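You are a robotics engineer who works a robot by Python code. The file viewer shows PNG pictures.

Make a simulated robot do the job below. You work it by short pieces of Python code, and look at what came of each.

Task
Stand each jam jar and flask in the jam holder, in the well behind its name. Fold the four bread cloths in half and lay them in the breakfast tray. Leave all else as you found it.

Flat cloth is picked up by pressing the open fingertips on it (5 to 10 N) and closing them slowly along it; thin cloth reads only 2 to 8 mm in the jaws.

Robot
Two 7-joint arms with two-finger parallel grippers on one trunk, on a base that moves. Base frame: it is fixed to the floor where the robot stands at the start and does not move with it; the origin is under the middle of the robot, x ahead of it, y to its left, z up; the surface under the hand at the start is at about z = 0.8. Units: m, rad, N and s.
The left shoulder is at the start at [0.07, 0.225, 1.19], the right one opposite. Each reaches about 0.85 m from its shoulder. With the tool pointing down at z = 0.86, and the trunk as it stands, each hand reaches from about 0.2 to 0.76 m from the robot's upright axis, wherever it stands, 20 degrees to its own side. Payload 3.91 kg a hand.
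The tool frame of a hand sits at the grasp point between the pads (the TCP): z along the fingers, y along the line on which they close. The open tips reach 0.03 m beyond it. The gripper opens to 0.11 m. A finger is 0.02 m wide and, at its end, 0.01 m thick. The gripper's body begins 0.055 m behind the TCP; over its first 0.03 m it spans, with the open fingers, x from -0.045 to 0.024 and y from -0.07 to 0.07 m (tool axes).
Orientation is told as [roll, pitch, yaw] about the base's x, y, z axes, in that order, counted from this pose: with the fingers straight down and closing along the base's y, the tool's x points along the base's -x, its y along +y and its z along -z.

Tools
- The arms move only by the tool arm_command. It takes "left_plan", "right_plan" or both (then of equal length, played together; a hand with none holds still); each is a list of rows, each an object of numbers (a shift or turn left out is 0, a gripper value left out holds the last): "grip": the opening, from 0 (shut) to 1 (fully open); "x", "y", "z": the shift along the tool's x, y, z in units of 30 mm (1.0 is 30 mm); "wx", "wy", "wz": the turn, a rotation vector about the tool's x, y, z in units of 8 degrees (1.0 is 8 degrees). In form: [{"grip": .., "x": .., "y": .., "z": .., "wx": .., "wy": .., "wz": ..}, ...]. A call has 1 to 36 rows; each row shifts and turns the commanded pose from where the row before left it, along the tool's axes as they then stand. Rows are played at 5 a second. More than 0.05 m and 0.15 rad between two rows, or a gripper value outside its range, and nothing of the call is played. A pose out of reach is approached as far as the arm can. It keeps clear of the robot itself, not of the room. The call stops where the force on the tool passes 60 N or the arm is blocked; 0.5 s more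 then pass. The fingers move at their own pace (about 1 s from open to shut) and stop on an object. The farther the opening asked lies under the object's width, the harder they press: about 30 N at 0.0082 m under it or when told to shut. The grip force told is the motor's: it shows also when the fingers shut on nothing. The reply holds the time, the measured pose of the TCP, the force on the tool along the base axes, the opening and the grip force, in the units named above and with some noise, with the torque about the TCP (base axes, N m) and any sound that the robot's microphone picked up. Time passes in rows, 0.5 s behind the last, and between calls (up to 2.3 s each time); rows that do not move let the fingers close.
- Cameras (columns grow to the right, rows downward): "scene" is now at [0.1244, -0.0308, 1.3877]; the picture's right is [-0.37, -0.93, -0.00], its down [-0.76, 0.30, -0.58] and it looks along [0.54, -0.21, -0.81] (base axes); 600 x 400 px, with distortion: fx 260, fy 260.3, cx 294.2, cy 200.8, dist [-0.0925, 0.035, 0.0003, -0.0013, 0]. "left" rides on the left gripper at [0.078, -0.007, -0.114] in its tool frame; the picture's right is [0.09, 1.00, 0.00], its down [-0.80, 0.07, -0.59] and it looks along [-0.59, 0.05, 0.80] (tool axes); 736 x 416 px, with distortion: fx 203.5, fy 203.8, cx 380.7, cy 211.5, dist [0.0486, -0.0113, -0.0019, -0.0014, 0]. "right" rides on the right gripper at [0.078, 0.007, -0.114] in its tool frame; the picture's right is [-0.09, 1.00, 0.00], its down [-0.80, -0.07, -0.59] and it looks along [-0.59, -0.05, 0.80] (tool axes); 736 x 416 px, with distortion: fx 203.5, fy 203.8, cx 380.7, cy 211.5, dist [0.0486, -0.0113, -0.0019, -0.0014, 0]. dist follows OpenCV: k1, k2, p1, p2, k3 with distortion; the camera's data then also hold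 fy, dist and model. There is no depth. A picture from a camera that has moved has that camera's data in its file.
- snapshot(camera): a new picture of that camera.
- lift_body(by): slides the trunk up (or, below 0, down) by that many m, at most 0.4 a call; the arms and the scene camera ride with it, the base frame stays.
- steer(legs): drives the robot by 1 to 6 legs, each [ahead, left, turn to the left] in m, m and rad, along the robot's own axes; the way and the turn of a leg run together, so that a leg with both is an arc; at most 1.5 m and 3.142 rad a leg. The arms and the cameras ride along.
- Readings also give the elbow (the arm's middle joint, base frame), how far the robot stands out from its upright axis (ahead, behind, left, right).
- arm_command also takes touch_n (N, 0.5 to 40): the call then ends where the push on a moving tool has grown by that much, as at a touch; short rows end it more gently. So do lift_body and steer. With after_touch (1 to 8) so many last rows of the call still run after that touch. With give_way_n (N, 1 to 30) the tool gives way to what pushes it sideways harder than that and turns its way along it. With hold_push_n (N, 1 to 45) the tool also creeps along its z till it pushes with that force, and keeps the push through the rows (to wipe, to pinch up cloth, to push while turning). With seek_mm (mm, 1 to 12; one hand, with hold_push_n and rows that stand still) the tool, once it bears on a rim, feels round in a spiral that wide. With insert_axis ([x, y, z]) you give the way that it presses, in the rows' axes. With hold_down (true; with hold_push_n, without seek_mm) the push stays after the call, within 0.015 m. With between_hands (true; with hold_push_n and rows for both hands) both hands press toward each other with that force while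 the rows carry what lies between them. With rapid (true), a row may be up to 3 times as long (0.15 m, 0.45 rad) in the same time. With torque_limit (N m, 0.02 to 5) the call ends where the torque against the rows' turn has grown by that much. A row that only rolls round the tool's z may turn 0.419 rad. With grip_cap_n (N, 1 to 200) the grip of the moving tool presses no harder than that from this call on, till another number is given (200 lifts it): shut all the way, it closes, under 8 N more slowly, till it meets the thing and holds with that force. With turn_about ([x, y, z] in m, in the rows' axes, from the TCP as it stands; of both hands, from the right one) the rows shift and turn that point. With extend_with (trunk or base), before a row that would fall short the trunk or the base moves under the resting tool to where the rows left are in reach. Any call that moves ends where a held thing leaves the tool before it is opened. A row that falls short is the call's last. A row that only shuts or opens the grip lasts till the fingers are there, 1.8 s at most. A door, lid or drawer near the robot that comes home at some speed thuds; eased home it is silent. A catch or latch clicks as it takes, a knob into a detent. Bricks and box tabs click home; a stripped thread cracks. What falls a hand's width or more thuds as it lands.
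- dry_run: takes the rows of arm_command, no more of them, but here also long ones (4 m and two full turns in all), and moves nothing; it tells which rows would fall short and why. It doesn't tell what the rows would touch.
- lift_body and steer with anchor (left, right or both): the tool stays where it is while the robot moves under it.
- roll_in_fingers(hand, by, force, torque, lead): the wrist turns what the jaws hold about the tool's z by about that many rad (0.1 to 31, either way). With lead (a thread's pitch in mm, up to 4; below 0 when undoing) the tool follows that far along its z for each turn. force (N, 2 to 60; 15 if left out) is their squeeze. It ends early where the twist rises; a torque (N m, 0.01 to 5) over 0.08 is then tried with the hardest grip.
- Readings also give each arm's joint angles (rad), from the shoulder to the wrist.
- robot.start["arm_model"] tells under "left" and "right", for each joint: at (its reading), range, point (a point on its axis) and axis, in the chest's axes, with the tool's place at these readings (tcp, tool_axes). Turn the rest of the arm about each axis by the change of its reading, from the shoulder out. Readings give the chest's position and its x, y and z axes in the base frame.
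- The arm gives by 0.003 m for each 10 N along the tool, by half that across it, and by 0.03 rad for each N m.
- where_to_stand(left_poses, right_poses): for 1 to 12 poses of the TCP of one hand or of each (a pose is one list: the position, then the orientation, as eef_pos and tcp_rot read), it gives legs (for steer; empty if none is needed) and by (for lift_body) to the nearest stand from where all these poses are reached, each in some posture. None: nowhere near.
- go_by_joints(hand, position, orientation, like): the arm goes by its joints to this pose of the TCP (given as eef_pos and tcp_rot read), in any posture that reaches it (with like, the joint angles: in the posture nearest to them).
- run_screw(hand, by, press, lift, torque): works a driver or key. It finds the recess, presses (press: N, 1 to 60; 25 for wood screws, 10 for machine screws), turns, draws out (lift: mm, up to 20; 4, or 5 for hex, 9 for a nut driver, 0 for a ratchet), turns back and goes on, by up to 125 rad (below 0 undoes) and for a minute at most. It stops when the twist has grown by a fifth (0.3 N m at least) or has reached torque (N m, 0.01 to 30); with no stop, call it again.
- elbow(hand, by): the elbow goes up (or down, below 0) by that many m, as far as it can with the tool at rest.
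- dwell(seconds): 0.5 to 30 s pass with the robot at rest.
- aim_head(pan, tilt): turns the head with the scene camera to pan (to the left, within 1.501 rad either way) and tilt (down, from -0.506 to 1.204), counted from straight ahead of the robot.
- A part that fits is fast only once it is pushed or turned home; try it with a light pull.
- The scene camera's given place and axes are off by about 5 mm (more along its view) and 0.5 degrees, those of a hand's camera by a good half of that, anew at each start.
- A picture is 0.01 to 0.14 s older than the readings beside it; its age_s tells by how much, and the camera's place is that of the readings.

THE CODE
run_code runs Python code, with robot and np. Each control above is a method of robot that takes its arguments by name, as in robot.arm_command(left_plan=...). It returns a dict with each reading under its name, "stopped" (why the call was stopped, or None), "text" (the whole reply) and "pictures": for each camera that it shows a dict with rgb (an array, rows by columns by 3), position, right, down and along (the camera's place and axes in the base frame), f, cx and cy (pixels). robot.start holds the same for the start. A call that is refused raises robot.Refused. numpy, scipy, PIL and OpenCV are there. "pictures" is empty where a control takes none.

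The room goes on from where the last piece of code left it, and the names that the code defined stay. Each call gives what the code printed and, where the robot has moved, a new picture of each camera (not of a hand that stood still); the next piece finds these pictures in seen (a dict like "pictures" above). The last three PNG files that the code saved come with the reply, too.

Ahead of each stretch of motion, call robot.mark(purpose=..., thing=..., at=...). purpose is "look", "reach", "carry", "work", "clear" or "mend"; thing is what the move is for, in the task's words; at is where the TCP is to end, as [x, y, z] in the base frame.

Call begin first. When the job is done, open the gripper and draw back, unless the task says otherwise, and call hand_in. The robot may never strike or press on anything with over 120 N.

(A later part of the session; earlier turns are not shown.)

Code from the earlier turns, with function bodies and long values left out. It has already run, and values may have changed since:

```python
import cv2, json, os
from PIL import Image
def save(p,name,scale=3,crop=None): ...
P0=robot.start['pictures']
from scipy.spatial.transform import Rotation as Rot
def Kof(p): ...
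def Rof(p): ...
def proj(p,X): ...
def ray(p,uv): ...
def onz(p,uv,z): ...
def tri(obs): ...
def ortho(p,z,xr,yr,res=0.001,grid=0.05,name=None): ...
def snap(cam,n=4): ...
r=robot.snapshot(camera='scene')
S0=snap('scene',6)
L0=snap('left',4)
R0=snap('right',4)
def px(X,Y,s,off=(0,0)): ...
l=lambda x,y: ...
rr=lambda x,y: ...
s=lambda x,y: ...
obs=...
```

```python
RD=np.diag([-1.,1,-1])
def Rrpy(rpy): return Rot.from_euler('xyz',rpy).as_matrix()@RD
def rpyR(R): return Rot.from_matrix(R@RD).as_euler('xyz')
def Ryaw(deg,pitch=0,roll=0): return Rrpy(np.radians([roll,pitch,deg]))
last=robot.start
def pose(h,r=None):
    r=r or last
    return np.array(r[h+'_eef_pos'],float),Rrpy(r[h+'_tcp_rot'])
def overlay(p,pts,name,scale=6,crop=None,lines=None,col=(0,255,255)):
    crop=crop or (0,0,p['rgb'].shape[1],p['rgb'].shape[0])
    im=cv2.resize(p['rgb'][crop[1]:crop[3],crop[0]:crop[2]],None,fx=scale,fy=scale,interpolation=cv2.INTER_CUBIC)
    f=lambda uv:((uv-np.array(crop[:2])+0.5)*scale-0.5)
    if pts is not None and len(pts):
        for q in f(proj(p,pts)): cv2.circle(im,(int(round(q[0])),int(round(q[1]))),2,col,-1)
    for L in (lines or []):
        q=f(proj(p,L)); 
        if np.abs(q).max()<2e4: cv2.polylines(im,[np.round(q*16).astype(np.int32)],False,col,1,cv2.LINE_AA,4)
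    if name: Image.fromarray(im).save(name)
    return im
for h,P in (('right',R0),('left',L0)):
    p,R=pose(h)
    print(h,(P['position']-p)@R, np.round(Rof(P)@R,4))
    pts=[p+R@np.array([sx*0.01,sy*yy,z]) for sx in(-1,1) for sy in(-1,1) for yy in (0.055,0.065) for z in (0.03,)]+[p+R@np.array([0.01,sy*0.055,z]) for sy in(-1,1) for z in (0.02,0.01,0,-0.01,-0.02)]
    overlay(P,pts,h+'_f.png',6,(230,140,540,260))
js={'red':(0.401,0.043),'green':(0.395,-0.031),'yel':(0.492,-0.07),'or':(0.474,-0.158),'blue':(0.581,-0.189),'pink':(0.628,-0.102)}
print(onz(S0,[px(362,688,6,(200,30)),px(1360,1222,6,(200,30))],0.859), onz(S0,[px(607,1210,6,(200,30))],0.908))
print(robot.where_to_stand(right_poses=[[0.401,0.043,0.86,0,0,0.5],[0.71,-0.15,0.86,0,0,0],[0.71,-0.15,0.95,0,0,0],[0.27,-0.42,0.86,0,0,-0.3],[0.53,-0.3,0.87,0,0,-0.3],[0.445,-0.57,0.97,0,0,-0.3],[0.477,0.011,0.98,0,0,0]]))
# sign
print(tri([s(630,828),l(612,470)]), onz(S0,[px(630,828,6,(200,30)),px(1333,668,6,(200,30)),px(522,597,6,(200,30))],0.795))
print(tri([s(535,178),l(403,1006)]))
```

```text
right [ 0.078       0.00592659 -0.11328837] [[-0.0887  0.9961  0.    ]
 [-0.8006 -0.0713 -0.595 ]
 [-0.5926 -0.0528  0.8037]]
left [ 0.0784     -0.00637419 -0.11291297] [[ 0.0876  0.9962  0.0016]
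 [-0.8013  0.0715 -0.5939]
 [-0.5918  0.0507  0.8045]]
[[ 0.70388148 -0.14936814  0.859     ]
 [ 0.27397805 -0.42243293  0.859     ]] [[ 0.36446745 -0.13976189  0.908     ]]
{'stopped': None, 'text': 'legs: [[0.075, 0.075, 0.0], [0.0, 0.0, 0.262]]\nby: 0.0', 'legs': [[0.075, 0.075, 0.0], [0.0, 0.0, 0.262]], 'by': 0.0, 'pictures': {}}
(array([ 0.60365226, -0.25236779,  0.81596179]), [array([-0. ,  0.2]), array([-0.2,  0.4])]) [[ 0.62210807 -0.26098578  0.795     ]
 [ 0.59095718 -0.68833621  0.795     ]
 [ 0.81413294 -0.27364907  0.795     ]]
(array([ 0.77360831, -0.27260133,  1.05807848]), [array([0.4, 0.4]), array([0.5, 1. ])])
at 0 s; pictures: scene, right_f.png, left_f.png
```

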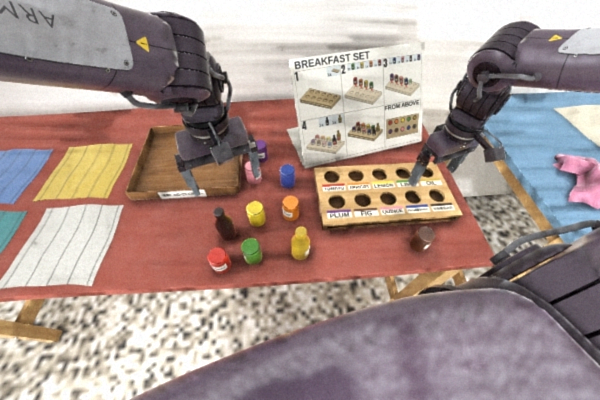

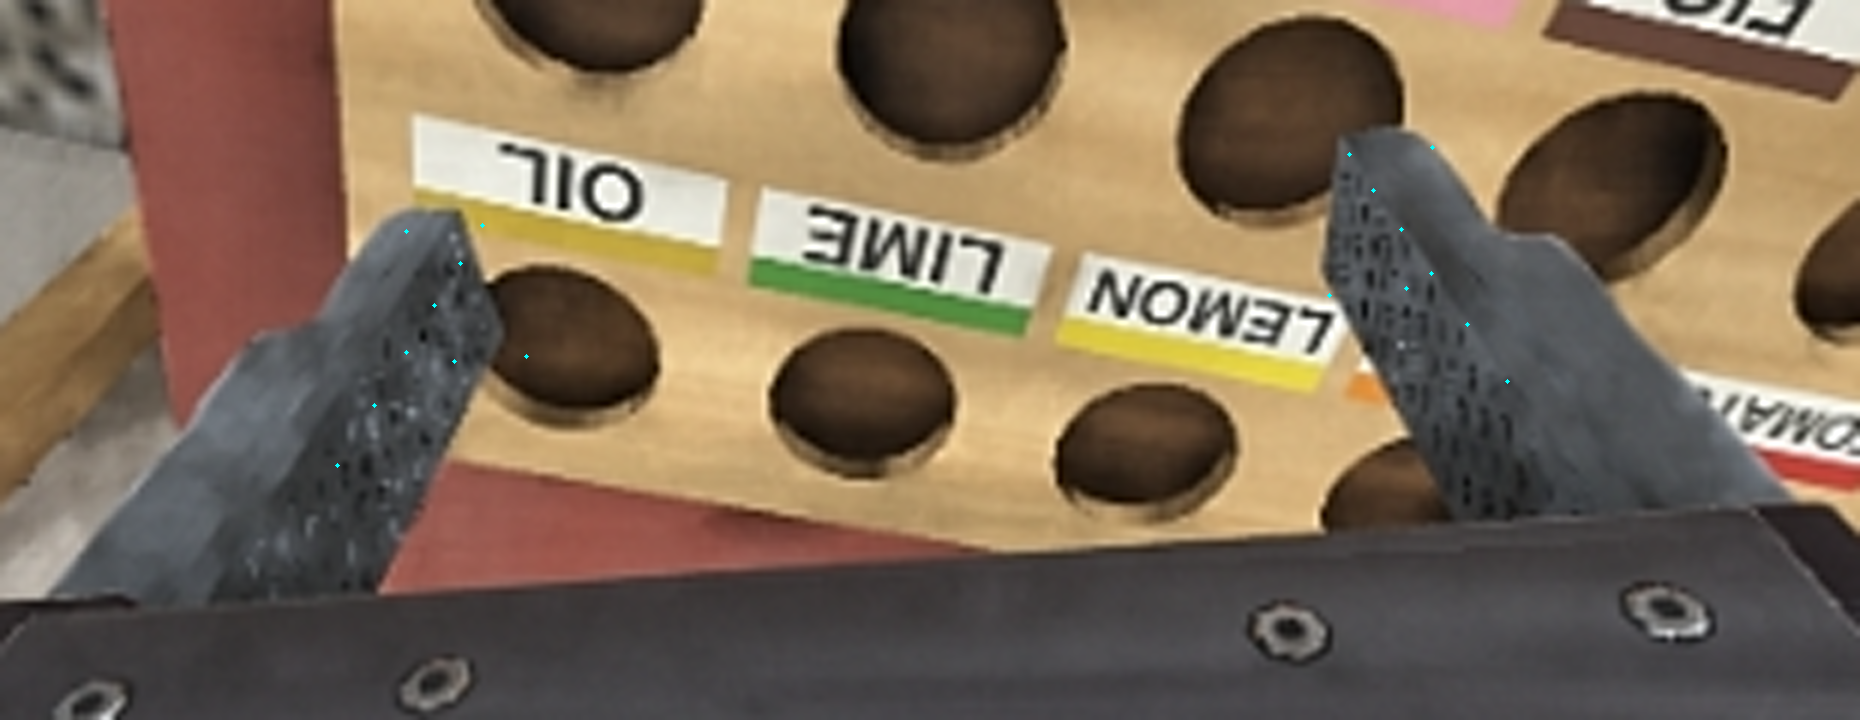

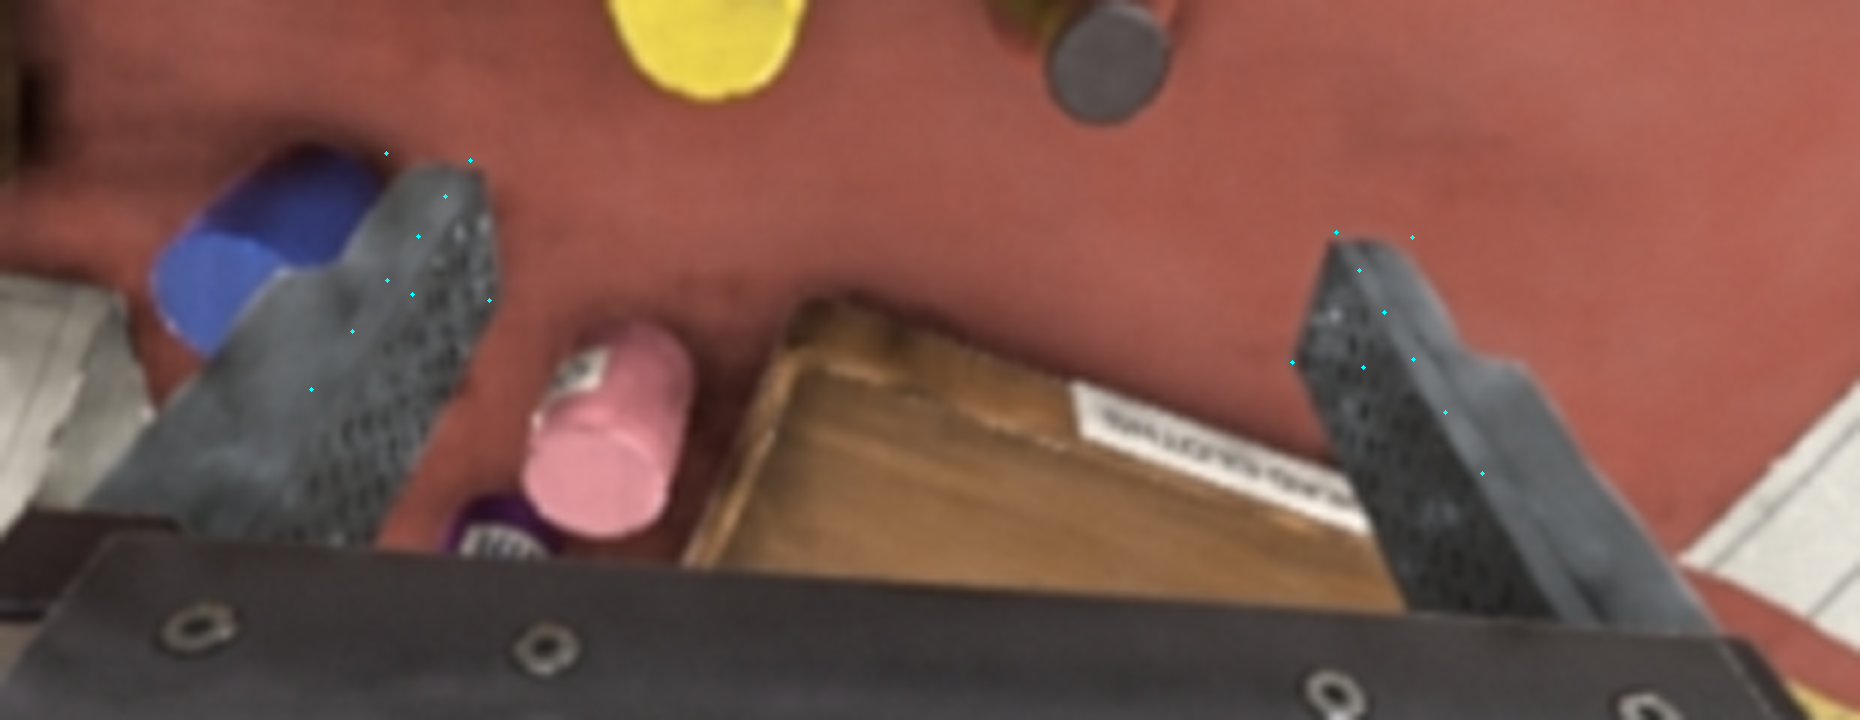

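```python
from scipy.spatial.transform import Slerp
from scipy.interpolate import CubicSpline, PchipInterpolator
U8=np.radians(8)
def rows_from(p0,Ra,seq):
    rows=[];p=np.array(p0,float);R=Ra
    for q,Q,g in seq:
        d=R.T@(q-p)/0.03; w=Rot.from_matrix(R.T@Q).as_rotvec()/U8
        row=dict(x=float(d[0]),y=float(d[1]),z=float(d[2]),wx=float(w[0]),wy=float(w[1]),wz=float(w[2]))
        if g is not None: row['grip']=float(np.clip(g,0,1))
        rows.append(row); p=np.array(q,float);R=Q
    return rows
def dry(h,wps):
    p,R=pose(h)
    r=robot.dry_run(**{h+'_plan':rows_from(p,R,[(np.array(q,float),Q,None) for q,Q in wps])})
    return r['text']
J={'red':(0.401,0.043),'green':(0.395,-0.031),'yel':(0.492,-0.07),'or':(0.474,-0.158),'blue':(0.581,-0.189),'pink':(0.628,-0.102),'purple':(0.704,-0.149),'fig':(0.274,-0.422),'oil':(0.364,-0.14),'vin':(0.477,0.011)}
for k,xy in J.items():
    for yaw in (-20,30,70):
        t=dry('right',[((*xy,0.97),Ryaw(yaw)),((*xy,0.865),Ryaw(yaw))])
        print(k,yaw,t.replace('\n',' | ')[:260])
```

```text
red -20 right hand would fall short: row 1, 2 (row 1: joint 1, 7 at its end (1 is at the shoulder); short by 0.238 m and 0.157 rad; the last pose is in reach with the trunk moved by 0.05 m; with extend_with the robot looks for a place from which the rows are in reach)
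red 30 right hand would fall short: row 1, 2 (row 1: joint 1, 2 at its end (1 is at the shoulder); short by 0.146 m and 0.14 rad; the last pose is in reach with the trunk moved by 0.15 m; with extend_with the robot looks for a place from which the rows are in reach)
red 70 right hand would fall short: row 1, 2 (row 1: joint 1, 2 at its end (1 is at the shoulder); short by 0.146 m and 0.332 rad; the last pose is in reach with the trunk moved by 0.05 m; with extend_with the robot looks for a place from which the rows are in reach)
green -20 right hand would fall short: row 1, 2 (row 1: joint 1, 5, 7 at its end (1 is at the shoulder); short by 0.173 m and 0.14 rad; the last pose is in reach with the trunk moved by 0.05 m; with extend_with the robot looks for a place from which the rows are in reac
green 30 right hand would fall short: row 1, 2 (row 1: joint 1, 2 at its end (1 is at the shoulder); short by 0.07 m and 0.087 rad; the last pose is in reach with the trunk moved by 0.1 m; with extend_with the robot looks for a place from which the rows are in reach)
green 70 right hand would fall short: row 1, 2 (row 1: joint 1, 2 at its end (1 is at the shoulder); short by 0.07 m and 0.192 rad; the last pose is in reach with the trunk moved by 0.05 m; with extend_with the robot looks for a place from which the rows are in reach)
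yel -20 right hand would fall short: row 1, 2 (row 1: joint 1, 2, 7 at its end (1 is at the shoulder); short by 0.085 m and 0.07 rad; the last pose is in reach with the trunk moved by 0.15 m; with extend_with the robot looks for a place from which the rows are in reac
yel 30 right hand would fall short: row 1, 2 (row 1: joint 1, 2 at its end (1 is at the shoulder); short by 0.072 m and 0.087 rad; the last pose is in reach with the trunk moved by 0.15 m; with extend_with the robot looks for a place from which the rows are in reach)
yel 70 right hand would fall short: row 1, 2 (row 1: joint 1, 2 at its end (1 is at the shoulder); short by 0.072 m and 0.209 rad; the last pose is in reach with the trunk moved by 0.15 m; with extend_with the robot looks for a place from which the rows are in reach)
or -20 right hand would fall short: row 1, 2 (row 1: joint 1, 7 at its end (1 is at the shoulder); short by 0.019 m and 0.017 rad; another posture of the arm reaches the last pose; with extend_with the robot looks for a place from which the rows are in reach)
or 30 right hand would fall short: row 2 (row 2: joint 1, 2 at its end (1 is at the shoulder); short by 0.047 m and 0.0 rad; another posture of the arm reaches the last pose; with extend_with the robot looks for a place from which the rows are in reach)
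or 70 right hand would fall short: row 2 (row 2: joint 1, 2 at its end (1 is at the shoulder); short by 0.047 m and 0.0 rad; another posture of the arm reaches the last pose; with extend_with the robot looks for a place from which the rows are in reach)
blue -20 right hand would fall short: row 1, 2 (row 1: joint 1, 2 at its end (1 is at the shoulder); short by 0.042 m and 0.035 rad; another posture of the arm reaches the last pose; with extend_with the robot looks for a place from which the rows are in reach)
blue 30 right hand would fall short: row 1, 2 (row 1: joint 1, 2 at its end (1 is at the shoulder); short by 0.042 m and 0.052 rad; another posture of the arm reaches the last pose; with extend_with the robot looks for a place from which the rows are in reach)
blue 70 right hand would fall short: row 1, 2 (row 1: joint 1, 2 at its end (1 is at the shoulder); short by 0.042 m and 0.14 rad; another posture of the arm reaches the last pose; with extend_with the robot looks for a place from which the rows are in reach)
pink -20 right hand would fall short: row 1, 2 (row 1: joint 1, 2 at its end (1 is at the shoulder); short by 0.138 m and 0.105 rad; another posture of the arm reaches the last pose; with extend_with the robot looks for a place from which the rows are in reach)
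pink 30 right hand would fall short: row 1, 2 (row 1: joint 1, 2 at its end (1 is at the shoulder); short by 0.138 m and 0.157 rad; another posture of the arm reaches the last pose; with extend_with the robot looks for a place from which the rows are in reach)
pink 70 right hand would fall short: row 1, 2 (row 1: joint 1, 2 at its end (1 is at the shoulder); short by 0.138 m and 0.367 rad; another posture of the arm reaches the last pose; with extend_with the robot looks for a place from which the rows are in reach)
purple -20 right hand would fall short: row 1, 2 (row 1: joint 1, 2 at its end (1 is at the shoulder); short by 0.174 m and 0.122 rad; another posture of the arm reaches the last pose; with extend_with the robot looks for a place from which the rows are in reach)
purple 30 right hand would fall short: row 1, 2 (row 1: joint 1, 2 at its end (1 is at the shoulder); short by 0.174 m and 0.192 rad; another posture of the arm reaches the last pose; with extend_with the robot looks for a place from which the rows are in reach)
purple 70 right hand would fall short: row 1, 2 (row 1: joint 1, 2 at its end (1 is at the shoulder); short by 0.174 m and 0.454 rad; another posture of the arm reaches the last pose; with extend_with the robot looks for a place from which the rows are in reach)
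fig -20 every row is in reach
fig 30 every row is in reach
fig 70 every row is in reach
oil -20 right hand would fall short: row 1, 2 (row 1: joint 7 at its end (1 is at the shoulder); short by 0.093 m and 0.087 rad; another posture of the arm reaches the last pose; with extend_with the robot looks for a place from which the rows are in reach)
oil 30 every row is in reach
oil 70 every row is in reach
vin -20 right hand would fall short: row 1, 2 (row 1: joint 1, 7 at its end (1 is at the shoulder); short by 0.175 m and 0.122 rad; the last pose is in reach with the trunk moved by 0.2 m; with extend_with the robot looks for a place from which the rows are in reach)
vin 30 right hand would fall short: row 1, 2 (row 1: joint 1, 2 at its end (1 is at the shoulder); short by 0.139 m and 0.14 rad; the last pose is in reach with the trunk moved by 0.2 m; with extend_with the robot looks for a place from which the rows are in reach)
vin 70 right hand would fall short: row 1, 2 (row 1: joint 1, 2 at its end (1 is at the shoulder); short by 0.139 m and 0.332 rad; the last pose is in reach with the trunk moved by 0.2 m; with extend_with the robot looks for a place from which the rows are in reach)
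at 0 s; pictures: scene
```

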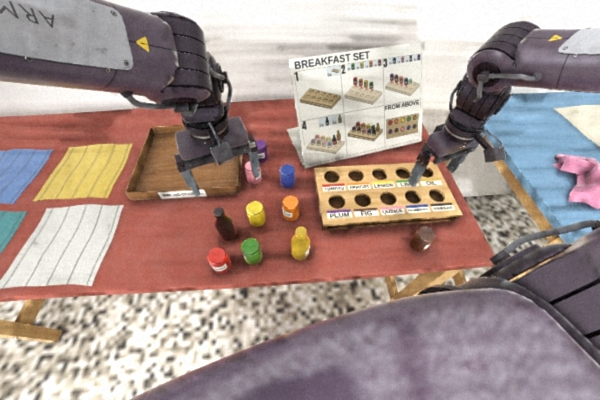

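```python
AM=robot.start['arm_model']
def rotm(a,t):
    K=np.array([[0,-a[2],a[1]],[a[2],0,-a[0]],[-a[1],a[0],0]]); return np.eye(3)+np.sin(t)*K+(1-np.cos(t))*K@K
MOD={}
for h in AM:
    m=AM[h]; ax=np.array(m['axis']); ax/=np.linalg.norm(ax,axis=1,keepdims=True)
    T=np.array(m['tool_axes']).T; U,S_,Vt=np.linalg.svd(T)
    MOD[h]=dict(at=np.array(m['at']),rng=np.array(m['range']),pt=np.array(m['point']),ax=ax,tcp=np.array(m['tcp']),T=U@Vt)
def fk(h,q):
    m=MOD[h];R=np.eye(3);t=np.zeros(3);P=[];A=[]
    for i in range(7):
        P.append(R@m['pt'][i]+t);A.append(R@m['ax'][i])
        Ri=rotm(m['ax'][i],q[i]-m['at'][i]); t=t+R@(m['pt'][i]-Ri@m['pt'][i]); R=R@Ri
    return R@m['tcp']+t,R@m['T'],np.array(P),np.array(A)
def ik(h,p,R,q0,it=60,marg=0.05,center=0.0):
    m=MOD[h];q=np.array(q0,float);lo=m['rng'][:,0]+marg;hi=m['rng'][:,1]-marg
    for _ in range(it):
        x,T,P,A=fk(h,q); e=np.r_[p-x,0.3*Rot.from_matrix(R@T.T).as_rotvec()]
        if np.linalg.norm(e)<2e-4: break
        Jm=np.vstack([np.cross(A,x-P).T,0.3*A.T])
        w=np.ones(7)
        for k in range(2):
            Jw=Jm*w; dq=w*(Jw.T@np.linalg.solve(Jw@Jw.T+1e-4*np.eye(6),e))
            w=np.where(((q<=lo+1e-6)&(dq<0))|((q>=hi-1e-6)&(dq>0)),0,w)
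        n=np.abs(dq).max(); dq*=min(1,0.4/max(n,1e-9))
        q=np.clip(q+dq,lo,hi)
    return q,np.linalg.norm(e)
def tochest(p,R,base=(0,0,0),lift=0):
    Rb=Rot.from_euler('z',base[2]).as_matrix(); c=np.array([base[0]+0.004,base[1]-0.003,1.1896+lift])
    return Rb.T@(np.array(p)-c),Rb.T@R
rng=np.random.default_rng(0)
def sols(h,p,R,base=(0,0,0),lift=0,n=25):
    pc,Rc=tochest(p,R,base,lift);out=[]
    for i in range(n):
        q0=rng.uniform(MOD[h]['rng'][:,0],MOD[h]['rng'][:,1])
        q,e=ik(h,pc,Rc,q0)
        if e<1e-3: out.append((q,fk(h,q)[2][3]))
    return out
np.set_printoptions(precision=3,suppress=True,linewidth=160)
for h in MOD:
    x,T,P,A=fk(h,np.zeros(7)); print(h,x,'\n',T,'\n',P,'\n',A)
for lift in (0,0.15):
  for nm,p in (('red',(0.401,0.043,0.865)),('purple',(0.704,-0.149,0.865)),('tomw',(0.53,-0.3,0.87)),('vinw',(0.36,-0.547,0.92))):
    o=sols('right',p,Ryaw(20),lift=lift); o.sort(key=lambda a:a[0][0])
    print(lift,nm,len(o))
    for q,el in o[::max(1,len(o)//5)]: print('   ',q,el)
```

```text
left [ 0.069  0.226 -0.85 ] 
 [[-1.    -0.     0.003]
 [-0.     1.    -0.003]
 [-0.003 -0.003 -1.   ]] 
 [[ 0.066  0.158  0.   ]
 [ 0.066  0.228 -0.   ]
 [ 0.066  0.228 -0.09 ]
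 [ 0.087  0.227 -0.3  ]
 [ 0.068  0.226 -0.585]
 [ 0.068  0.226 -0.66 ]
 [ 0.068  0.226 -0.715]] 
 [[ 0.    -1.     0.002]
 [ 1.     0.     0.003]
 [-0.003  0.002  1.   ]
 [ 0.    -1.     0.002]
 [ 1.     0.     0.003]
 [ 0.    -1.     0.003]
 [-0.003  0.003  1.   ]]
right [ 0.069 -0.224 -0.849] 
 [[-1.     0.     0.003]
 [ 0.     1.    -0.002]
 [-0.003 -0.002 -1.   ]] 
 [[ 0.066 -0.152  0.001]
 [ 0.066 -0.222  0.001]
 [ 0.066 -0.222 -0.089]
 [ 0.087 -0.223 -0.299]
 [ 0.068 -0.224 -0.584]
 [ 0.068 -0.224 -0.659]
 [ 0.068 -0.224 -0.714]] 
 [[ 0.    -1.     0.002]
 [-1.     0.    -0.003]
 [ 0.003 -0.002 -1.   ]
 [-0.    -1.     0.002]
 [-1.    -0.    -0.003]
 [ 0.    -1.     0.002]
 [ 0.003 -0.002 -1.   ]]
0 red 1
    [ 1.88  -0.011 -2.104  1.704 -0.999  0.242  2.922] [ 0.354 -0.201  0.083]
0 purple 2
    [ 1.116 -0.117 -0.053  0.438  0.077 -1.561 -0.298] [ 0.343 -0.186 -0.111]
    [ 1.122 -0.126 -0.055  0.428  0.155 -1.556 -0.367] [ 0.343 -0.184 -0.109]
0 tomw 6
    [-1.102  2.512  0.584  1.55  -0.881  0.391  2.09 ] [ 0.295 -0.39   0.1  ]
    [-1.102  2.512  0.584  1.55  -0.881  0.391  2.09 ] [ 0.295 -0.39   0.1  ]
    [-1.098  2.516  0.577  1.551 -0.874  0.394  2.094] [ 0.295 -0.389  0.101]
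    [-1.098  2.516  0.577  1.551 -0.874  0.394  2.094] [ 0.295 -0.389  0.101]
    [ 1.796  0.788 -2.121  1.481 -1.197  0.196  1.907] [ 0.286 -0.423  0.042]
    [ 1.859  0.76  -2.226  1.497 -1.133  0.244  1.942] [ 0.288 -0.417  0.055]
0 vinw 8
    [-0.457  2.506 -0.609  1.81  -0.224  0.578  1.835] [ 0.183 -0.409  0.205]
    [-0.421  2.459 -0.579  1.806 -0.313  0.569  1.788] [ 0.173 -0.419  0.201]
    [-0.325  2.328 -0.503  1.789 -0.549  0.53   1.663] [ 0.145 -0.446  0.185]
    [-0.036  1.923 -0.346  1.706 -1.147  0.301  1.365] [ 0.088 -0.506  0.098]
    [1.935 0.113 1.924 1.709 1.133 0.31  2.539] [ 0.345 -0.274  0.101]
    [2.427 0.376 2.327 1.804 0.345 0.566 2.14 ] [ 0.255 -0.345  0.199]
    [ 2.635  0.578  2.494  1.813 -0.108  0.585  1.897] [ 0.198 -0.396  0.208]
    [ 2.661  0.608  2.515  1.812 -0.169  0.582  1.865] [ 0.19  -0.403  0.207]
0.15 red 13
    [ 0.114 -0.108 -0.624  1.489 -0.216 -1.648  0.498] [ 0.117 -0.179 -0.292]
    [ 0.123 -0.095 -0.714  1.491  0.17  -1.648  0.2  ] [ 0.118 -0.181 -0.292]
    [ 0.132 -0.095 -0.747  1.483  0.313 -1.649  0.09 ] [ 0.12  -0.181 -0.292]
    [ 0.143 -0.098 -0.776  1.471  0.45  -1.65  -0.017] [ 0.123 -0.18  -0.291]
    [ 0.256 -0.196 -0.899  1.28   1.326 -1.659 -0.762] [ 0.153 -0.149 -0.277]
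    [ 0.266 -0.211 -0.898  1.257  1.391 -1.656 -0.826] [ 0.155 -0.145 -0.275]
    [ 1.142  0.063 -1.741  1.301 -1.262 -0.355  2.44 ] [ 0.338 -0.222 -0.126]
0.15 purple 0
0.15 tomw 12
    [ 0.306  0.044  0.067  1.309  0.444 -1.627 -0.87 ] [ 0.176 -0.238 -0.278]
    [ 0.456  0.162  0.253  1.077 -1.311 -1.539  0.664] [ 0.214 -0.276 -0.255]
    [ 0.832  0.65  -0.939  1.051 -1.371 -0.543  1.38 ] [ 0.258 -0.391 -0.157]
    [ 0.865  0.664 -1.01   1.059 -1.353 -0.495  1.405] [ 0.261 -0.394 -0.15 ]
    [ 1.065  0.713 -1.413  1.109 -1.237 -0.249  1.545] [ 0.278 -0.404 -0.111]
    [ 1.523 -0.296  2.295  1.232  0.854  0.183 -2.941] [ 0.356 -0.149 -0.025]
0.15 vinw 14
    [-1.1    2.516 -0.511  1.593  0.219  0.358  2.106] [ 0.285 -0.406  0.094]
    [-0.952  1.799  0.228  1.523 -0.843  0.166  1.373] [ 0.136 -0.513  0.028]
    [-0.082  1.21  -0.023  1.387 -1.398 -0.332  0.999] [ 0.077 -0.503 -0.106]
    [ 0.356  0.116  1.178  1.465 -1.121 -1.89  -0.411] [ 0.177 -0.276 -0.273]
    [ 1.231  0.072  1.732  1.394  1.379 -0.306  2.899] [ 0.346 -0.264 -0.1  ]
    [ 1.363  1.484 -1.888  1.481 -1.05   0.029  1.229] [ 0.109 -0.519 -0.014]
    [ 1.472  0.149  2.009  1.46   1.142 -0.048  2.744] [ 0.358 -0.285 -0.035]
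at 0 s; pictures: none, as the robot has not moved
```

```python
def margin(h,q):
    m=MOD[h]['rng']; return np.minimum(q-m[:,0],m[:,1]-q)
def ikc(h,p,R,q0,n=12):
    # ik + null-space climb away from limits
    q,e=ik(h,p,R,q0,marg=0.0)
    if e>1e-3: return q,e
    m=MOD[h]['rng']
    for k in range(n):
        x,T,P,A=fk(h,q);Jm=np.vstack([np.cross(A,x-P).T,0.3*A.T]); nv=np.linalg.svd(Jm)[2][-1]
        g=1/(q-m[:,0]+0.05)**2-1/(m[:,1]-q+0.05)**2
        st=np.clip(0.1*g@nv,-0.15,0.15)
        q2,e2=ik(h,p,R,q+st*nv,marg=0.0)
        if e2<1e-3: q=q2
        if abs(st)<0.005: break
    return q,0.0
Wl={'tom':(0.53,-0.302),'oilw':(0.443,-0.573),'plum':(0.447,-0.277),'vinw':(0.36,-0.547)}
keys=[]
for k,xy in J.items():
    dz=0.045 if k in('oil','vin') else 0
    keys+= [(k,(*xy,0.865+dz)),(k+'^',(*xy,0.97+dz))]
for k,xy in Wl.items(): keys+=[(k,(*xy,0.875)),(k+'^',(*xy,1.0))]
qB=np.array([0.3,0.05,0,1.3,0,-1.6,0])
for base in ((0,0,0),(0.04,0.03,0),(0.07,0.07,0),(0.06,0.03,0.15)):
  for lift in (0.05,0.1,0.15,0.2):
    bad=[];mm=9
    for k,p in keys:
        q,e=ikc('right',*tochest(p,Ryaw(20),base,lift),qB)
        mg=margin('right',q)
        if e>1e-3: bad.append(k+'X')
        elif mg.min()<0.12: bad.append('%s:j%d %.2f'%(k,mg.argmin()+1,mg.min()))
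    print(base,lift,bad)
print(onz(S0,[px(0,975,3),px(183,995,3)],0.04),onz(S0,[px(1180,890,3),px(1350,815,3),px(1385,850,3)],0.04))
```

```text
(0, 0, 0) 0.05 ['red:j6 0.09', 'red^X', 'green:j6 0.06', 'green^X', 'yel:j6 0.11', 'yel^X', 'or:j6 0.08', 'or^X', 'blue^X', 'pink^:j6 0.06', 'purpleX', 'fig:j6 0.07', 'fig^X', 'oilX', 'oil^X', 'vin:j6 0.02', 'vin^X', 'tom:j6 0.10', 'tom^X', 'oilw^X', 'plum:j6 0.04', 'plum^X', 'vinw:j6 0.07', 'vinw^X']
(0, 0, 0) 0.1 ['red^X', 'green^X', 'yel^X', 'or^X', 'blue^:j6 0.05', 'purpleX', 'fig^X', 'oil:j6 0.08', 'oil^X', 'vin^X', 'tom^X', 'oilw^X', 'plum^X', 'vinw^X']
(0, 0, 0) 0.15 ['red^:j6 0.07', 'green^:j6 0.05', 'yel^:j6 0.09', 'or^:j6 0.06', 'purpleX', 'purple^X', 'fig^:j6 0.06', 'oil^X', 'vin^:j6 0.00', 'tom^:j6 0.04', 'oilw^:j6 0.10', 'plum^X', 'vinw^:j6 0.00']
(0, 0, 0) 0.2 ['pinkX', 'purpleX', 'purple^X', 'oil^:j6 0.06', 'plum^:j6 0.10']
(0.04, 0.03, 0) 0.05 ['red:j6 0.06', 'red^X', 'green:j6 0.06', 'green^X', 'yel:j6 0.07', 'yel^X', 'or:j6 0.06', 'or^X', 'blue^X', 'pink^X', 'fig:j6 0.07', 'fig^X', 'oilX', 'oil^X', 'vinX', 'vin^X', 'tom:j6 0.07', 'tom^X', 'oilw^X', 'plum:j6 0.03', 'plum^X', 'vinw:j6 0.07', 'vinw^X']
(0.04, 0.03, 0) 0.1 ['red^X', 'green^X', 'yel^X', 'or^X', 'blue^X', 'pink^:j6 0.08', 'fig^X', 'oil:j6 0.11', 'oil^X', 'vin:j6 0.10', 'vin^X', 'tom^X', 'oilw^X', 'plum^X', 'vinw^X']
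(0.04, 0.03, 0) 0.15 ['red^:j6 0.05', 'green^:j6 0.04', 'yel^:j6 0.06', 'or^:j6 0.04', 'blue^:j6 0.12', 'fig^:j6 0.06', 'oil^X', 'vin^X', 'tom^:j6 0.00', 'oilw^:j6 0.09', 'plum^X', 'vinw^:j6 0.00']
(0.04, 0.03, 0) 0.2 ['purpleX', 'oil^:j6 0.09', 'vin^:j6 0.08', 'plum^:j6 0.10']
(0.07, 0.07, 0) 0.05 ['red:j6 0.06', 'red^X', 'green:j6 0.07', 'green^X', 'yel:j6 0.06', 'yel^X', 'or:j6 0.06', 'or^X', 'blue:j6 0.10', 'blue^X', 'pink^X', 'purple^:j6 0.04', 'fig:j6 0.06', 'fig^X', 'oilX', 'oil^X', 'vinX', 'vin^X', 'tom:j6 0.05', 'tom^X', 'oilw^X', 'plum:j6 0.03', 'plum^X', 'vinw:j6 0.08', 'vinw^X']
(0.07, 0.07, 0) 0.1 ['red^X', 'green^X', 'yel^X', 'or^X', 'blue^X', 'pink^:j6 0.02', 'fig^X', 'oil^X', 'vin:j6 0.07', 'vin^X', 'tom^X', 'oilw^X', 'plum^X', 'vinw^X']
(0.07, 0.07, 0) 0.15 ['red^:j6 0.04', 'green^:j6 0.06', 'yel^:j6 0.04', 'or^:j6 0.04', 'blue^:j6 0.09', 'fig^:j6 0.05', 'oil^X', 'vin^X', 'tom^X', 'oilw^:j6 0.11', 'plum^X', 'vinw^:j6 0.02']
(0.07, 0.07, 0) 0.2 ['vin^:j6 0.06', 'plum^:j6 0.10']
(0.06, 0.03, 0.15) 0.05 ['red:j6 0.06', 'red^X', 'green:j6 0.08', 'green^X', 'yel:j6 0.06', 'yel^X', 'or:j6 0.06', 'or^X', 'blue:j6 0.08', 'blue^X', 'pink^X', 'purple^X', 'fig:j6 0.07', 'fig^X', 'oil:j4 0.00', 'oil^X', 'vinX', 'vin^X', 'tom:j6 0.04', 'tom^X', 'oilw:j6 0.12', 'oilw^X', 'plum:j6 0.03', 'plum^X', 'vinw:j6 0.05', 'vinw^X']
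(0.06, 0.03, 0.15) 0.1 ['red^X', 'green^X', 'yel^X', 'or^X', 'blue^X', 'pink^X', 'purple^:j6 0.11', 'fig^X', 'oil:j4 0.12', 'oil^X', 'vin:j6 0.07', 'vin^X', 'tom^X', 'oilw^X', 'plum^X', 'vinw^X']
(0.06, 0.03, 0.15) 0.15 ['red^:j6 0.04', 'green^:j6 0.06', 'yel^:j6 0.04', 'or^:j6 0.04', 'blue^:j6 0.07', 'pink^:j6 0.12', 'fig:j2 0.11', 'fig^:j6 0.06', 'oil^X', 'vin^X', 'tom^X', 'oilw^:j6 0.05', 'plum^X', 'vinw^X']
(0.06, 0.03, 0.15) 0.2 ['oil^:j4 0.11', 'vin^:j6 0.06', 'tom^:j6 0.11', 'plum^:j6 0.11']
[[0.853 1.249 0.04 ]
 [0.708 0.969 0.04 ]] [[ 0.27  -0.634  0.04 ]
 [ 0.26  -1.003  0.04 ]
 [ 0.182 -1.02   0.04 ]]
at 0 s; pictures: none, as the robot has not moved
```

```python
keys=[]
for k,xy in J.items():
    fl=k in('oil','vin')
    keys+= [(k,(*xy,0.90 if fl else 0.862)),(k+'^',(*xy,0.99 if fl else 0.96))]
for k,xy in Wl.items(): keys+=[(k,(*xy,0.875)),(k+'^',(*xy,1.0 if k in('oilw','vinw') else 0.965))]
for base in ((0.07,0.04,0),(0.08,0.05,0),(0.085,0.03,0)):
  for lift in (0.18,0.2,0.22):
    bad=[]
    for k,p in keys:
        q,e=ikc('right',*tochest(p,Ryaw(20),base,lift),qB)
        mg=margin('right',q)
        if e>1e-3: bad.append(k+'X')
        elif mg.min()<0.15 or q[3]<0.5: bad.append('%s:j%d %.2f'%(k,mg.argmin()+1,mg.min()))
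    print(base,lift,bad)
for p in ((0.38,0.33,0.98),(0.42,0.33,0.97),(0.45,0.33,1.0)):
    q,e=ikc('left',*tochest(p,Ryaw(-60),(0,0,0),0.2),qB); print(p,q,e,fk('left',q)[2][3])
for k in ('green','red','oil'):
  for z in (0.96,0.862):
    q,e=ikc('right',*tochest((*J[k],z),Ryaw(20),(0.08,0.05,0),0.2),qB); print(k,q,e,fk('right',q)[2][3])
```

```text
(0.07, 0.04, 0) 0.18 ['purple:j2 0.39', 'oil^:j6 0.14', 'vin^:j6 0.08', 'oilw^:j6 0.14', 'plum^:j6 0.14', 'vinw^:j6 0.07']
(0.07, 0.04, 0) 0.2 ['purple:j4 0.26', 'vin^:j6 0.13', 'vinw^:j6 0.13']
(0.07, 0.04, 0) 0.22 ['purpleX']
(0.08, 0.05, 0) 0.18 ['oil^:j4 0.14', 'vin^:j6 0.07', 'oilw^:j6 0.15', 'plum^:j6 0.14', 'vinw^:j6 0.08']
(0.08, 0.05, 0) 0.2 ['purple:j2 0.40', 'vin^:j6 0.13', 'vinw^:j6 0.13']
(0.08, 0.05, 0) 0.22 ['purple:j4 0.19']
(0.085, 0.03, 0) 0.18 ['fig:j2 0.12', 'oil^:j4 0.14', 'vin^:j6 0.08', 'tom^:j6 0.15', 'oilw^:j6 0.12', 'plum^:j6 0.15', 'vinw^:j6 0.06']
(0.085, 0.03, 0) 0.2 ['vin^:j6 0.13', 'vinw^:j6 0.12']
(0.085, 0.03, 0) 0.22 ['purple:j4 0.30']
(0.38, 0.33, 0.98) [-0.161  0.033  0.236  1.995  0.237 -1.855 -1.504] 0.0 [ 0.038  0.242 -0.299]
(0.42, 0.33, 0.97) [-0.04   0.046  0.221  1.849  0.198 -1.828 -1.459] 0.0 [ 0.075  0.245 -0.3  ]
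(0.45, 0.33, 1.0) [ 0.077  0.057  0.228  1.809  0.107 -1.901 -1.38 ] 0.0 [ 0.109  0.249 -0.297]
green [-0.228  0.217 -0.604  2.076  0.243 -1.772  0.049] 0.0 [ 0.016 -0.276 -0.29 ]
green [-0.275  0.154 -0.51   1.808 -0.004 -1.496  0.186] 0.0 [ 0.003 -0.259 -0.291]
red [-0.075  0.128 -0.78   1.932  0.189 -1.793  0.254] 0.0 [ 0.059 -0.247 -0.298]
red [-0.119  0.098 -0.709  1.671 -0.004 -1.518  0.37 ] 0.0 [ 0.046 -0.239 -0.298]
oil [-0.505  0.248 -0.309  2.245  0.469 -1.706 -0.425] 0.0 [-0.058 -0.291 -0.264]
oil [-0.529  0.094 -0.102  1.964 -0.222 -1.428  0.006] 0.0 [-0.067 -0.249 -0.267]
at 0 s; pictures: none, as the robot has not moved
```

```python
def upd(r,show=True):
    global last
    last=r
    if show:
        print('t',r.get('time'),'stopped:',r.get('stopped'))
        for h in ('left','right'):
            if h+'_eef_pos' in r: print(' ',h,np.round(r[h+'_eef_pos'],4).tolist(),np.round(np.degrees(r[h+'_tcp_rot']),1),'F',r[h+'_wrist_force'],'w',r[h+'_width'],'g',r[h+'_grasp_force'],'q',r[h+'_joint angles'])
    return r
robot.mark(purpose='clear',thing='left hand, off the jam jars',at=[0.42,0.33,0.98])
r=upd(robot.lift_body(by=0.2)); print(r['text'])
q,e=ikc('left',*tochest((0.42,0.33,0.98),Ryaw(-60),(0,0,0),0.2),qB)
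try:
    r=upd(robot.go_by_joints(hand='left',position=[0.42,0.33,0.98],orientation=[0,0,np.radians(-60)],like=q.tolist())); print(r['text'])
except robot.Refused as ex: print('refused',ex)
```

```text
t 3.0 stopped: None
  left [0.4802, -0.027, 1.2163] [0.1 0.1 0. ] F [1.0, 0.0, 0.8] w 0.11 g 0.1 q [2.466, -0.126, -2.433, 1.639, -0.515, 0.826, -2.89]
  right [0.3738, -0.4885, 1.1527] [0.2 0.  0. ] F [-0.3, -0.4, 0.1] w 0.11 g 0.0 q [-0.03, 1.986, -0.22, 1.881, -1.201, 0.321, 1.902]
time: 3.0
left_eef_pos: [0.4802, -0.027, 1.2163]
left_tcp_rot: [0.002, 0.002, 0.0]
left_wrist_force: [1.0, 0.0, 0.8]
left_ft_torque: [-0.1, 0.13, -0.07]
left_width: 0.11
left_grasp_force: 0.1
left_joint angles: [2.466, -0.126, -2.433, 1.639, -0.515, 0.826, -2.89]
left_elbow: [0.267, 0.175, 1.612]
right_eef_pos: [0.3738, -0.4885, 1.1527]
right_tcp_rot: [0.003, 0.0, 0.0]
right_wrist_force: [-0.3, -0.4, 0.1]
right_ft_torque: [0.08, 0.04, -0.03]
right_width: 0.11
right_grasp_force: 0.0
right_joint angles: [-0.03, 1.986, -0.22, 1.881, -1.201, 0.321, 1.902]
right_elbow: [0.093, -0.501, 1.507]
trunk travel left (down, up): [-0.885, 0.055]
robot x, y, heading: [0.001, 0.0022, -0.002]
stands out: [0.53, 0.26, 0.28, 0.58]
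chest position: [0.005, -0.0036, 1.3905]
chest axes: [[1.0, 0.0, -0.0036], [0.0, 1.0, 0.0026], [0.0036, -0.0026, 1.0]]
head pan, tilt: [-0.375, 0.948]
t 9.6 stopped: None
  left [0.4205, 0.3301, 0.9805] [  0.2   0.  -60. ] F [1.5, -0.7, 1.2] w 0.11 g 0.1 q [-0.035, 0.021, 0.258, 1.881, 0.108, -1.85, -1.408]
  right [0.3739, -0.488, 1.1535] [0.2 0.1 0. ] F [0.3, 1.7, -0.1] w 0.11 g 0.0 q [-0.037, 1.983, -0.209, 1.873, -1.208, 0.321, 1.895]
time: 9.6
left_eef_pos: [0.4205, 0.3301, 0.9805]
left_tcp_rot: [0.003, 0.0, -1.047]
left_wrist_force: [1.5, -0.7, 1.2]
left_ft_torque: [0.03, 0.16, -0.03]
left_width: 0.11
left_grasp_force: 0.1
left_joint angles: [-0.035, 0.021, 0.258, 1.881, 0.108, -1.85, -1.408]
left_elbow: [0.079, 0.236, 1.09]
right_eef_pos: [0.3739, -0.488, 1.1535]
right_tcp_rot: [0.003, 0.002, 0.0]
right_wrist_force: [0.3, 1.7, -0.1]
right_ft_torque: [0.0, 0.09, -0.03]
right_width: 0.11
right_grasp_force: 0.0
right_joint angles: [-0.037, 1.983, -0.209, 1.873, -1.208, 0.321, 1.895]
right_elbow: [0.094, -0.502, 1.506]
trunk travel left (down, up): [-0.885, 0.055]
robot x, y, heading: [0.001, 0.0022, -0.002]
stands out: [0.49, 0.26, 0.42, 0.57]
chest position: [0.0038, -0.0017, 1.3901]
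chest axes: [[1.0, 0.0, -0.0027], [0.0, 1.0, 0.0012], [0.0027, -0.0012, 1.0]]
head pan, tilt: [-0.375, 0.948]
at 10 s; pictures: scene, right, left
```

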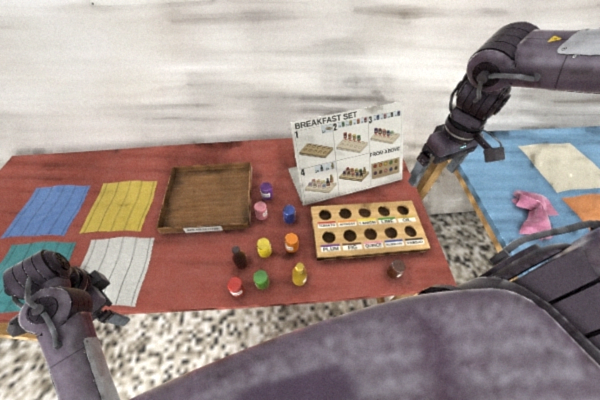

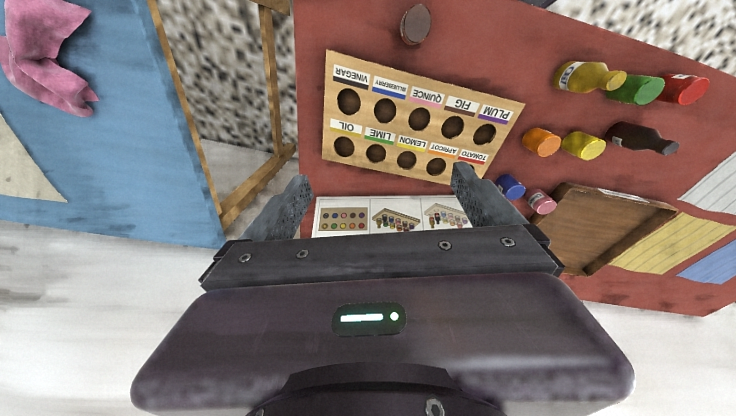

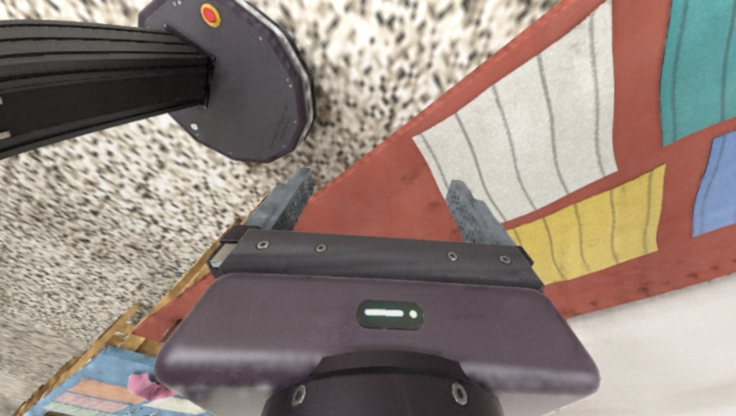

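```python
S1=snap('scene',6); R1=snap('right',4); L1=snap('left',4); r1=last
robot.mark(purpose='reach',thing='lime jam jar',at=[0.395,-0.031,0.96])
r=upd(robot.steer(legs=[[0.08,0.045,0]])); print(r['robot x, y, heading'],r['chest position'],r['chest axes'])
S2=snap('scene',6); R2=snap('right',4); r2=last
def chestT(r=None):
    r=r or last
    A=np.array(r['chest axes']).T; U,S_,Vt=np.linalg.svd(A); return np.array(r['chest position']),U@Vt
def toch(p,R):
    c,A=chestT(); return A.T@(np.array(p)-c),A.T@R
tp=(0.395,-0.031,0.96)
q,e=ikc('right',*toch(tp,Ryaw(25)),qB); print(q,e)
try:
    r=upd(robot.go_by_joints(hand='right',position=list(tp),orientation=[0,0,np.radians(25)],like=q.tolist()))
except robot.Refused as ex: print('refused',ex)
```

```text
t 11.3 stopped: None
  left [0.5015, 0.3754, 0.9797] [  0.    0.1 -60. ] F [1.8, -0.9, 0.3] w 0.11 g 0.0 q [-0.035, 0.021, 0.257, 1.883, 0.108, -1.852, -1.407]
  right [0.455, -0.4425, 1.1533] [ 0.1  0.2 -0.1] F [-1.4, -0.1, -0.4] w 0.11 g 0.0 q [-0.031, 1.983, -0.215, 1.873, -1.208, 0.321, 1.895]
[0.08, 0.0487, -0.003] [0.0859, 0.0443, 1.3901] [[1.0, 0.0001, -0.0043], [-0.0001, 1.0, 0.0003], [0.0043, -0.0003, 1.0]]
[-0.224  0.219 -0.613  2.077  0.236 -1.772 -0.023] 0.0
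refused it found no way there; nothing moved
at 11 s; pictures: scene, right, left
```

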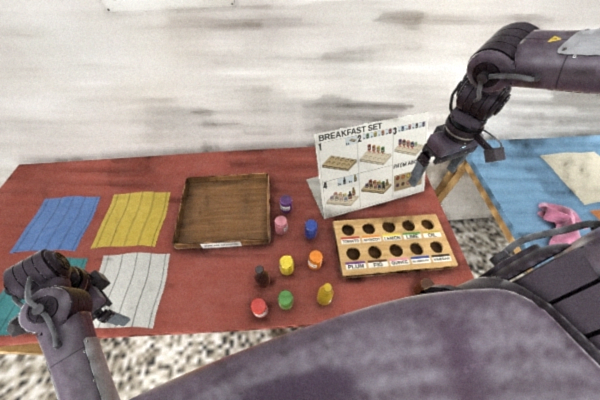

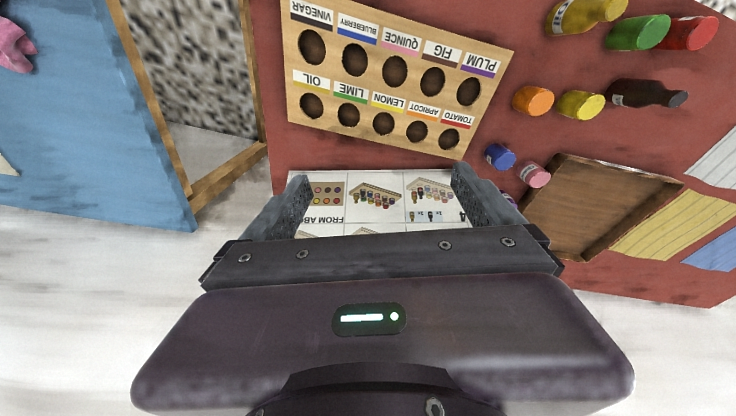

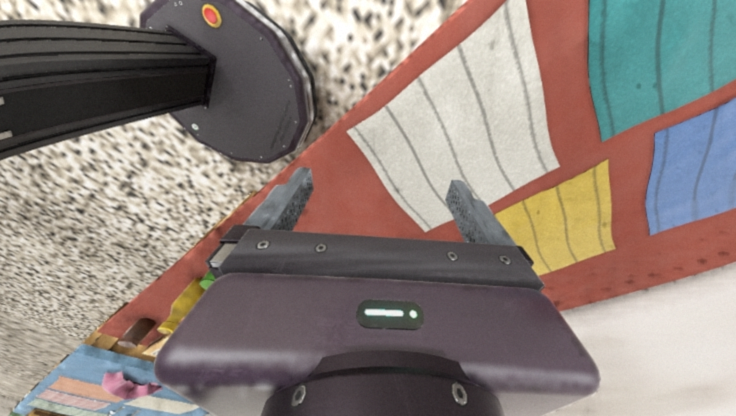

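```python
L2=snap('left',4)
qn=np.array(last['right_joint angles']); c,A=chestT()
def jpath(h,qa,qb,n=11):
    c,A=chestT(); return np.array([c+A@fk(h,qa+(qb-qa)*t)[0] for t in np.linspace(0,1,n)]),np.array([c+A@fk(h,qa+(qb-qa)*t)[2][3] for t in np.linspace(0,1,n)])
for tp,yaw in (((0.395,-0.031,0.96),25),((0.42,-0.08,1.0),25),((0.44,-0.22,1.0),15),((0.44,-0.3,1.0),10)):
    q,e=ikc('right',*toch(tp,Ryaw(yaw)),qB); P,E=jpath('right',qn,q)
    print(tp,q,e); print(P.T)
    print(dry('right',[(tp,Ryaw(yaw))]))
```

```text
(0.395, -0.031, 0.96) [-0.224  0.219 -0.613  2.077  0.236 -1.772 -0.023] 0.0
[[ 0.452  0.477  0.5    0.518  0.529  0.531  0.523  0.504  0.475  0.438  0.395]
 [-0.441 -0.418 -0.384 -0.345 -0.303 -0.263 -0.223 -0.182 -0.138 -0.087 -0.031]
 [ 1.156  1.096  1.045  1.006  0.979  0.959  0.946  0.938  0.935  0.941  0.96 ]]
right hand would fall short: row 1 (row 1: joint 1, 2 at its end (1 is at the shoulder); short by 0.116 m and 0.105 rad; another posture of the arm reaches the last pose; with extend_with the robot looks for a place from which the rows are in reach)
(0.42, -0.08, 1.0) [-0.233  0.159 -0.405  2.164  0.167 -1.89  -0.165] 0.0
[[ 0.452  0.482  0.51   0.533  0.549  0.555  0.549  0.531  0.502  0.463  0.42 ]
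 [-0.441 -0.414 -0.378 -0.338 -0.299 -0.265 -0.234 -0.205 -0.171 -0.13  -0.08 ]
 [ 1.156  1.1    1.056  1.026  1.008  0.998  0.991  0.986  0.983  0.986  1.   ]]
right hand would fall short: row 1 (row 1: joint 1, 2 at its end (1 is at the shoulder); short by 0.05 m and 0.052 rad; another posture of the arm reaches the last pose; with extend_with the robot looks for a place from which the rows are in reach)
(0.44, -0.22, 1.0) [-0.26   0.055  0.057  2.146  0.219 -1.895 -0.511] 0.0
[[ 0.452  0.498  0.541  0.577  0.602  0.612  0.604  0.58   0.54   0.491  0.44 ]
 [-0.441 -0.408 -0.371 -0.339 -0.319 -0.31  -0.31  -0.309 -0.298 -0.269 -0.22 ]
 [ 1.156  1.112  1.085  1.075  1.075  1.076  1.071  1.056  1.035  1.012  1.   ]]
every row is in reach
(0.44, -0.3, 1.0) [-0.191  0.006  0.316  2.079  0.204 -1.905 -0.677] 0.0
[[ 0.452  0.508  0.561  0.605  0.633  0.641  0.629  0.598  0.551  0.496  0.44 ]
 [-0.441 -0.407 -0.374 -0.351 -0.345 -0.354 -0.372 -0.385 -0.382 -0.354 -0.3  ]
 [ 1.156  1.122  1.109  1.113  1.124  1.132  1.126  1.103  1.067  1.029  1.   ]]
every row is in reach
at 11 s; pictures: scene
```

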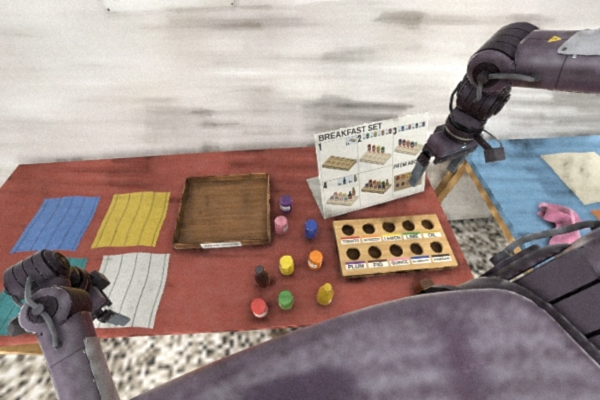

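```python
tp=(0.42,-0.11,1.0)
q,e=ikc('right',*toch(tp,Ryaw(20)),qB); print(q,e)
try:
    r=upd(robot.go_by_joints(hand='right',position=list(tp),orientation=[0,0,np.radians(20)],like=q.tolist()))
    R3=snap('right',4); r3=last
except robot.Refused as ex: print('refused',ex)
```

```text
[-0.275  0.154 -0.312  2.189  0.193 -1.884 -0.19 ] 0.0
refused it found no way there; nothing moved
at 11 s; pictures: scene
```

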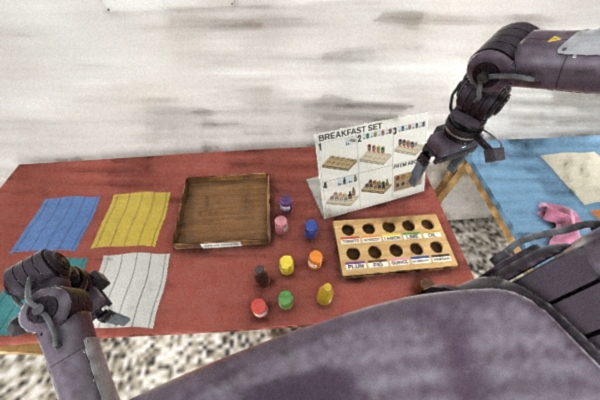

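```python
for tp,yaw in (((0.47,-0.10,1.02),20),((0.46,-0.18,1.02),15),((0.48,-0.22,1.03),10),((0.46,-0.28,1.0),10),((0.48,-0.30,1.03),0),((0.45,-0.38,1.0),0)):
    q,e=ikc('right',*toch(tp,Ryaw(yaw)),qB); print(tp,q,e)
    try:
        r=upd(robot.go_by_joints(hand='right',position=list(tp),orientation=[0,0,np.radians(yaw)],like=q.tolist()))
        R3=snap('right',4); r3=last; break
    except robot.Refused as ex: print('refused',ex)
```

```text
(0.47, -0.1, 1.02) [-0.097  0.054 -0.268  2.073  0.072 -1.965 -0.144] 0.0
refused it found no way there; nothing moved
(0.46, -0.18, 1.02) [-0.174  0.038 -0.029  2.135  0.091 -1.96  -0.311] 0.0
refused it found no way there; nothing moved
(0.48, -0.22, 1.03) [-0.088  0.032  0.086  2.079  0.101 -1.996 -0.35 ] 0.0
refused it found no way there; nothing moved
(0.46, -0.28, 1.0) [-0.15   0.022  0.247  2.043  0.181 -1.907 -0.587] 0.0
refused it found no way there; nothing moved
(0.48, -0.3, 1.03) [-0.013 -0.026  0.374  2.015 -0.042 -1.994 -0.335] 0.0
refused it found no way there; nothing moved
(0.45, -0.38, 1.0) [-0.04   0.024  0.545  1.926  0.132 -1.908 -0.669] 0.0
refused it found no way there; nothing moved
at 11 s; pictures: scene
```

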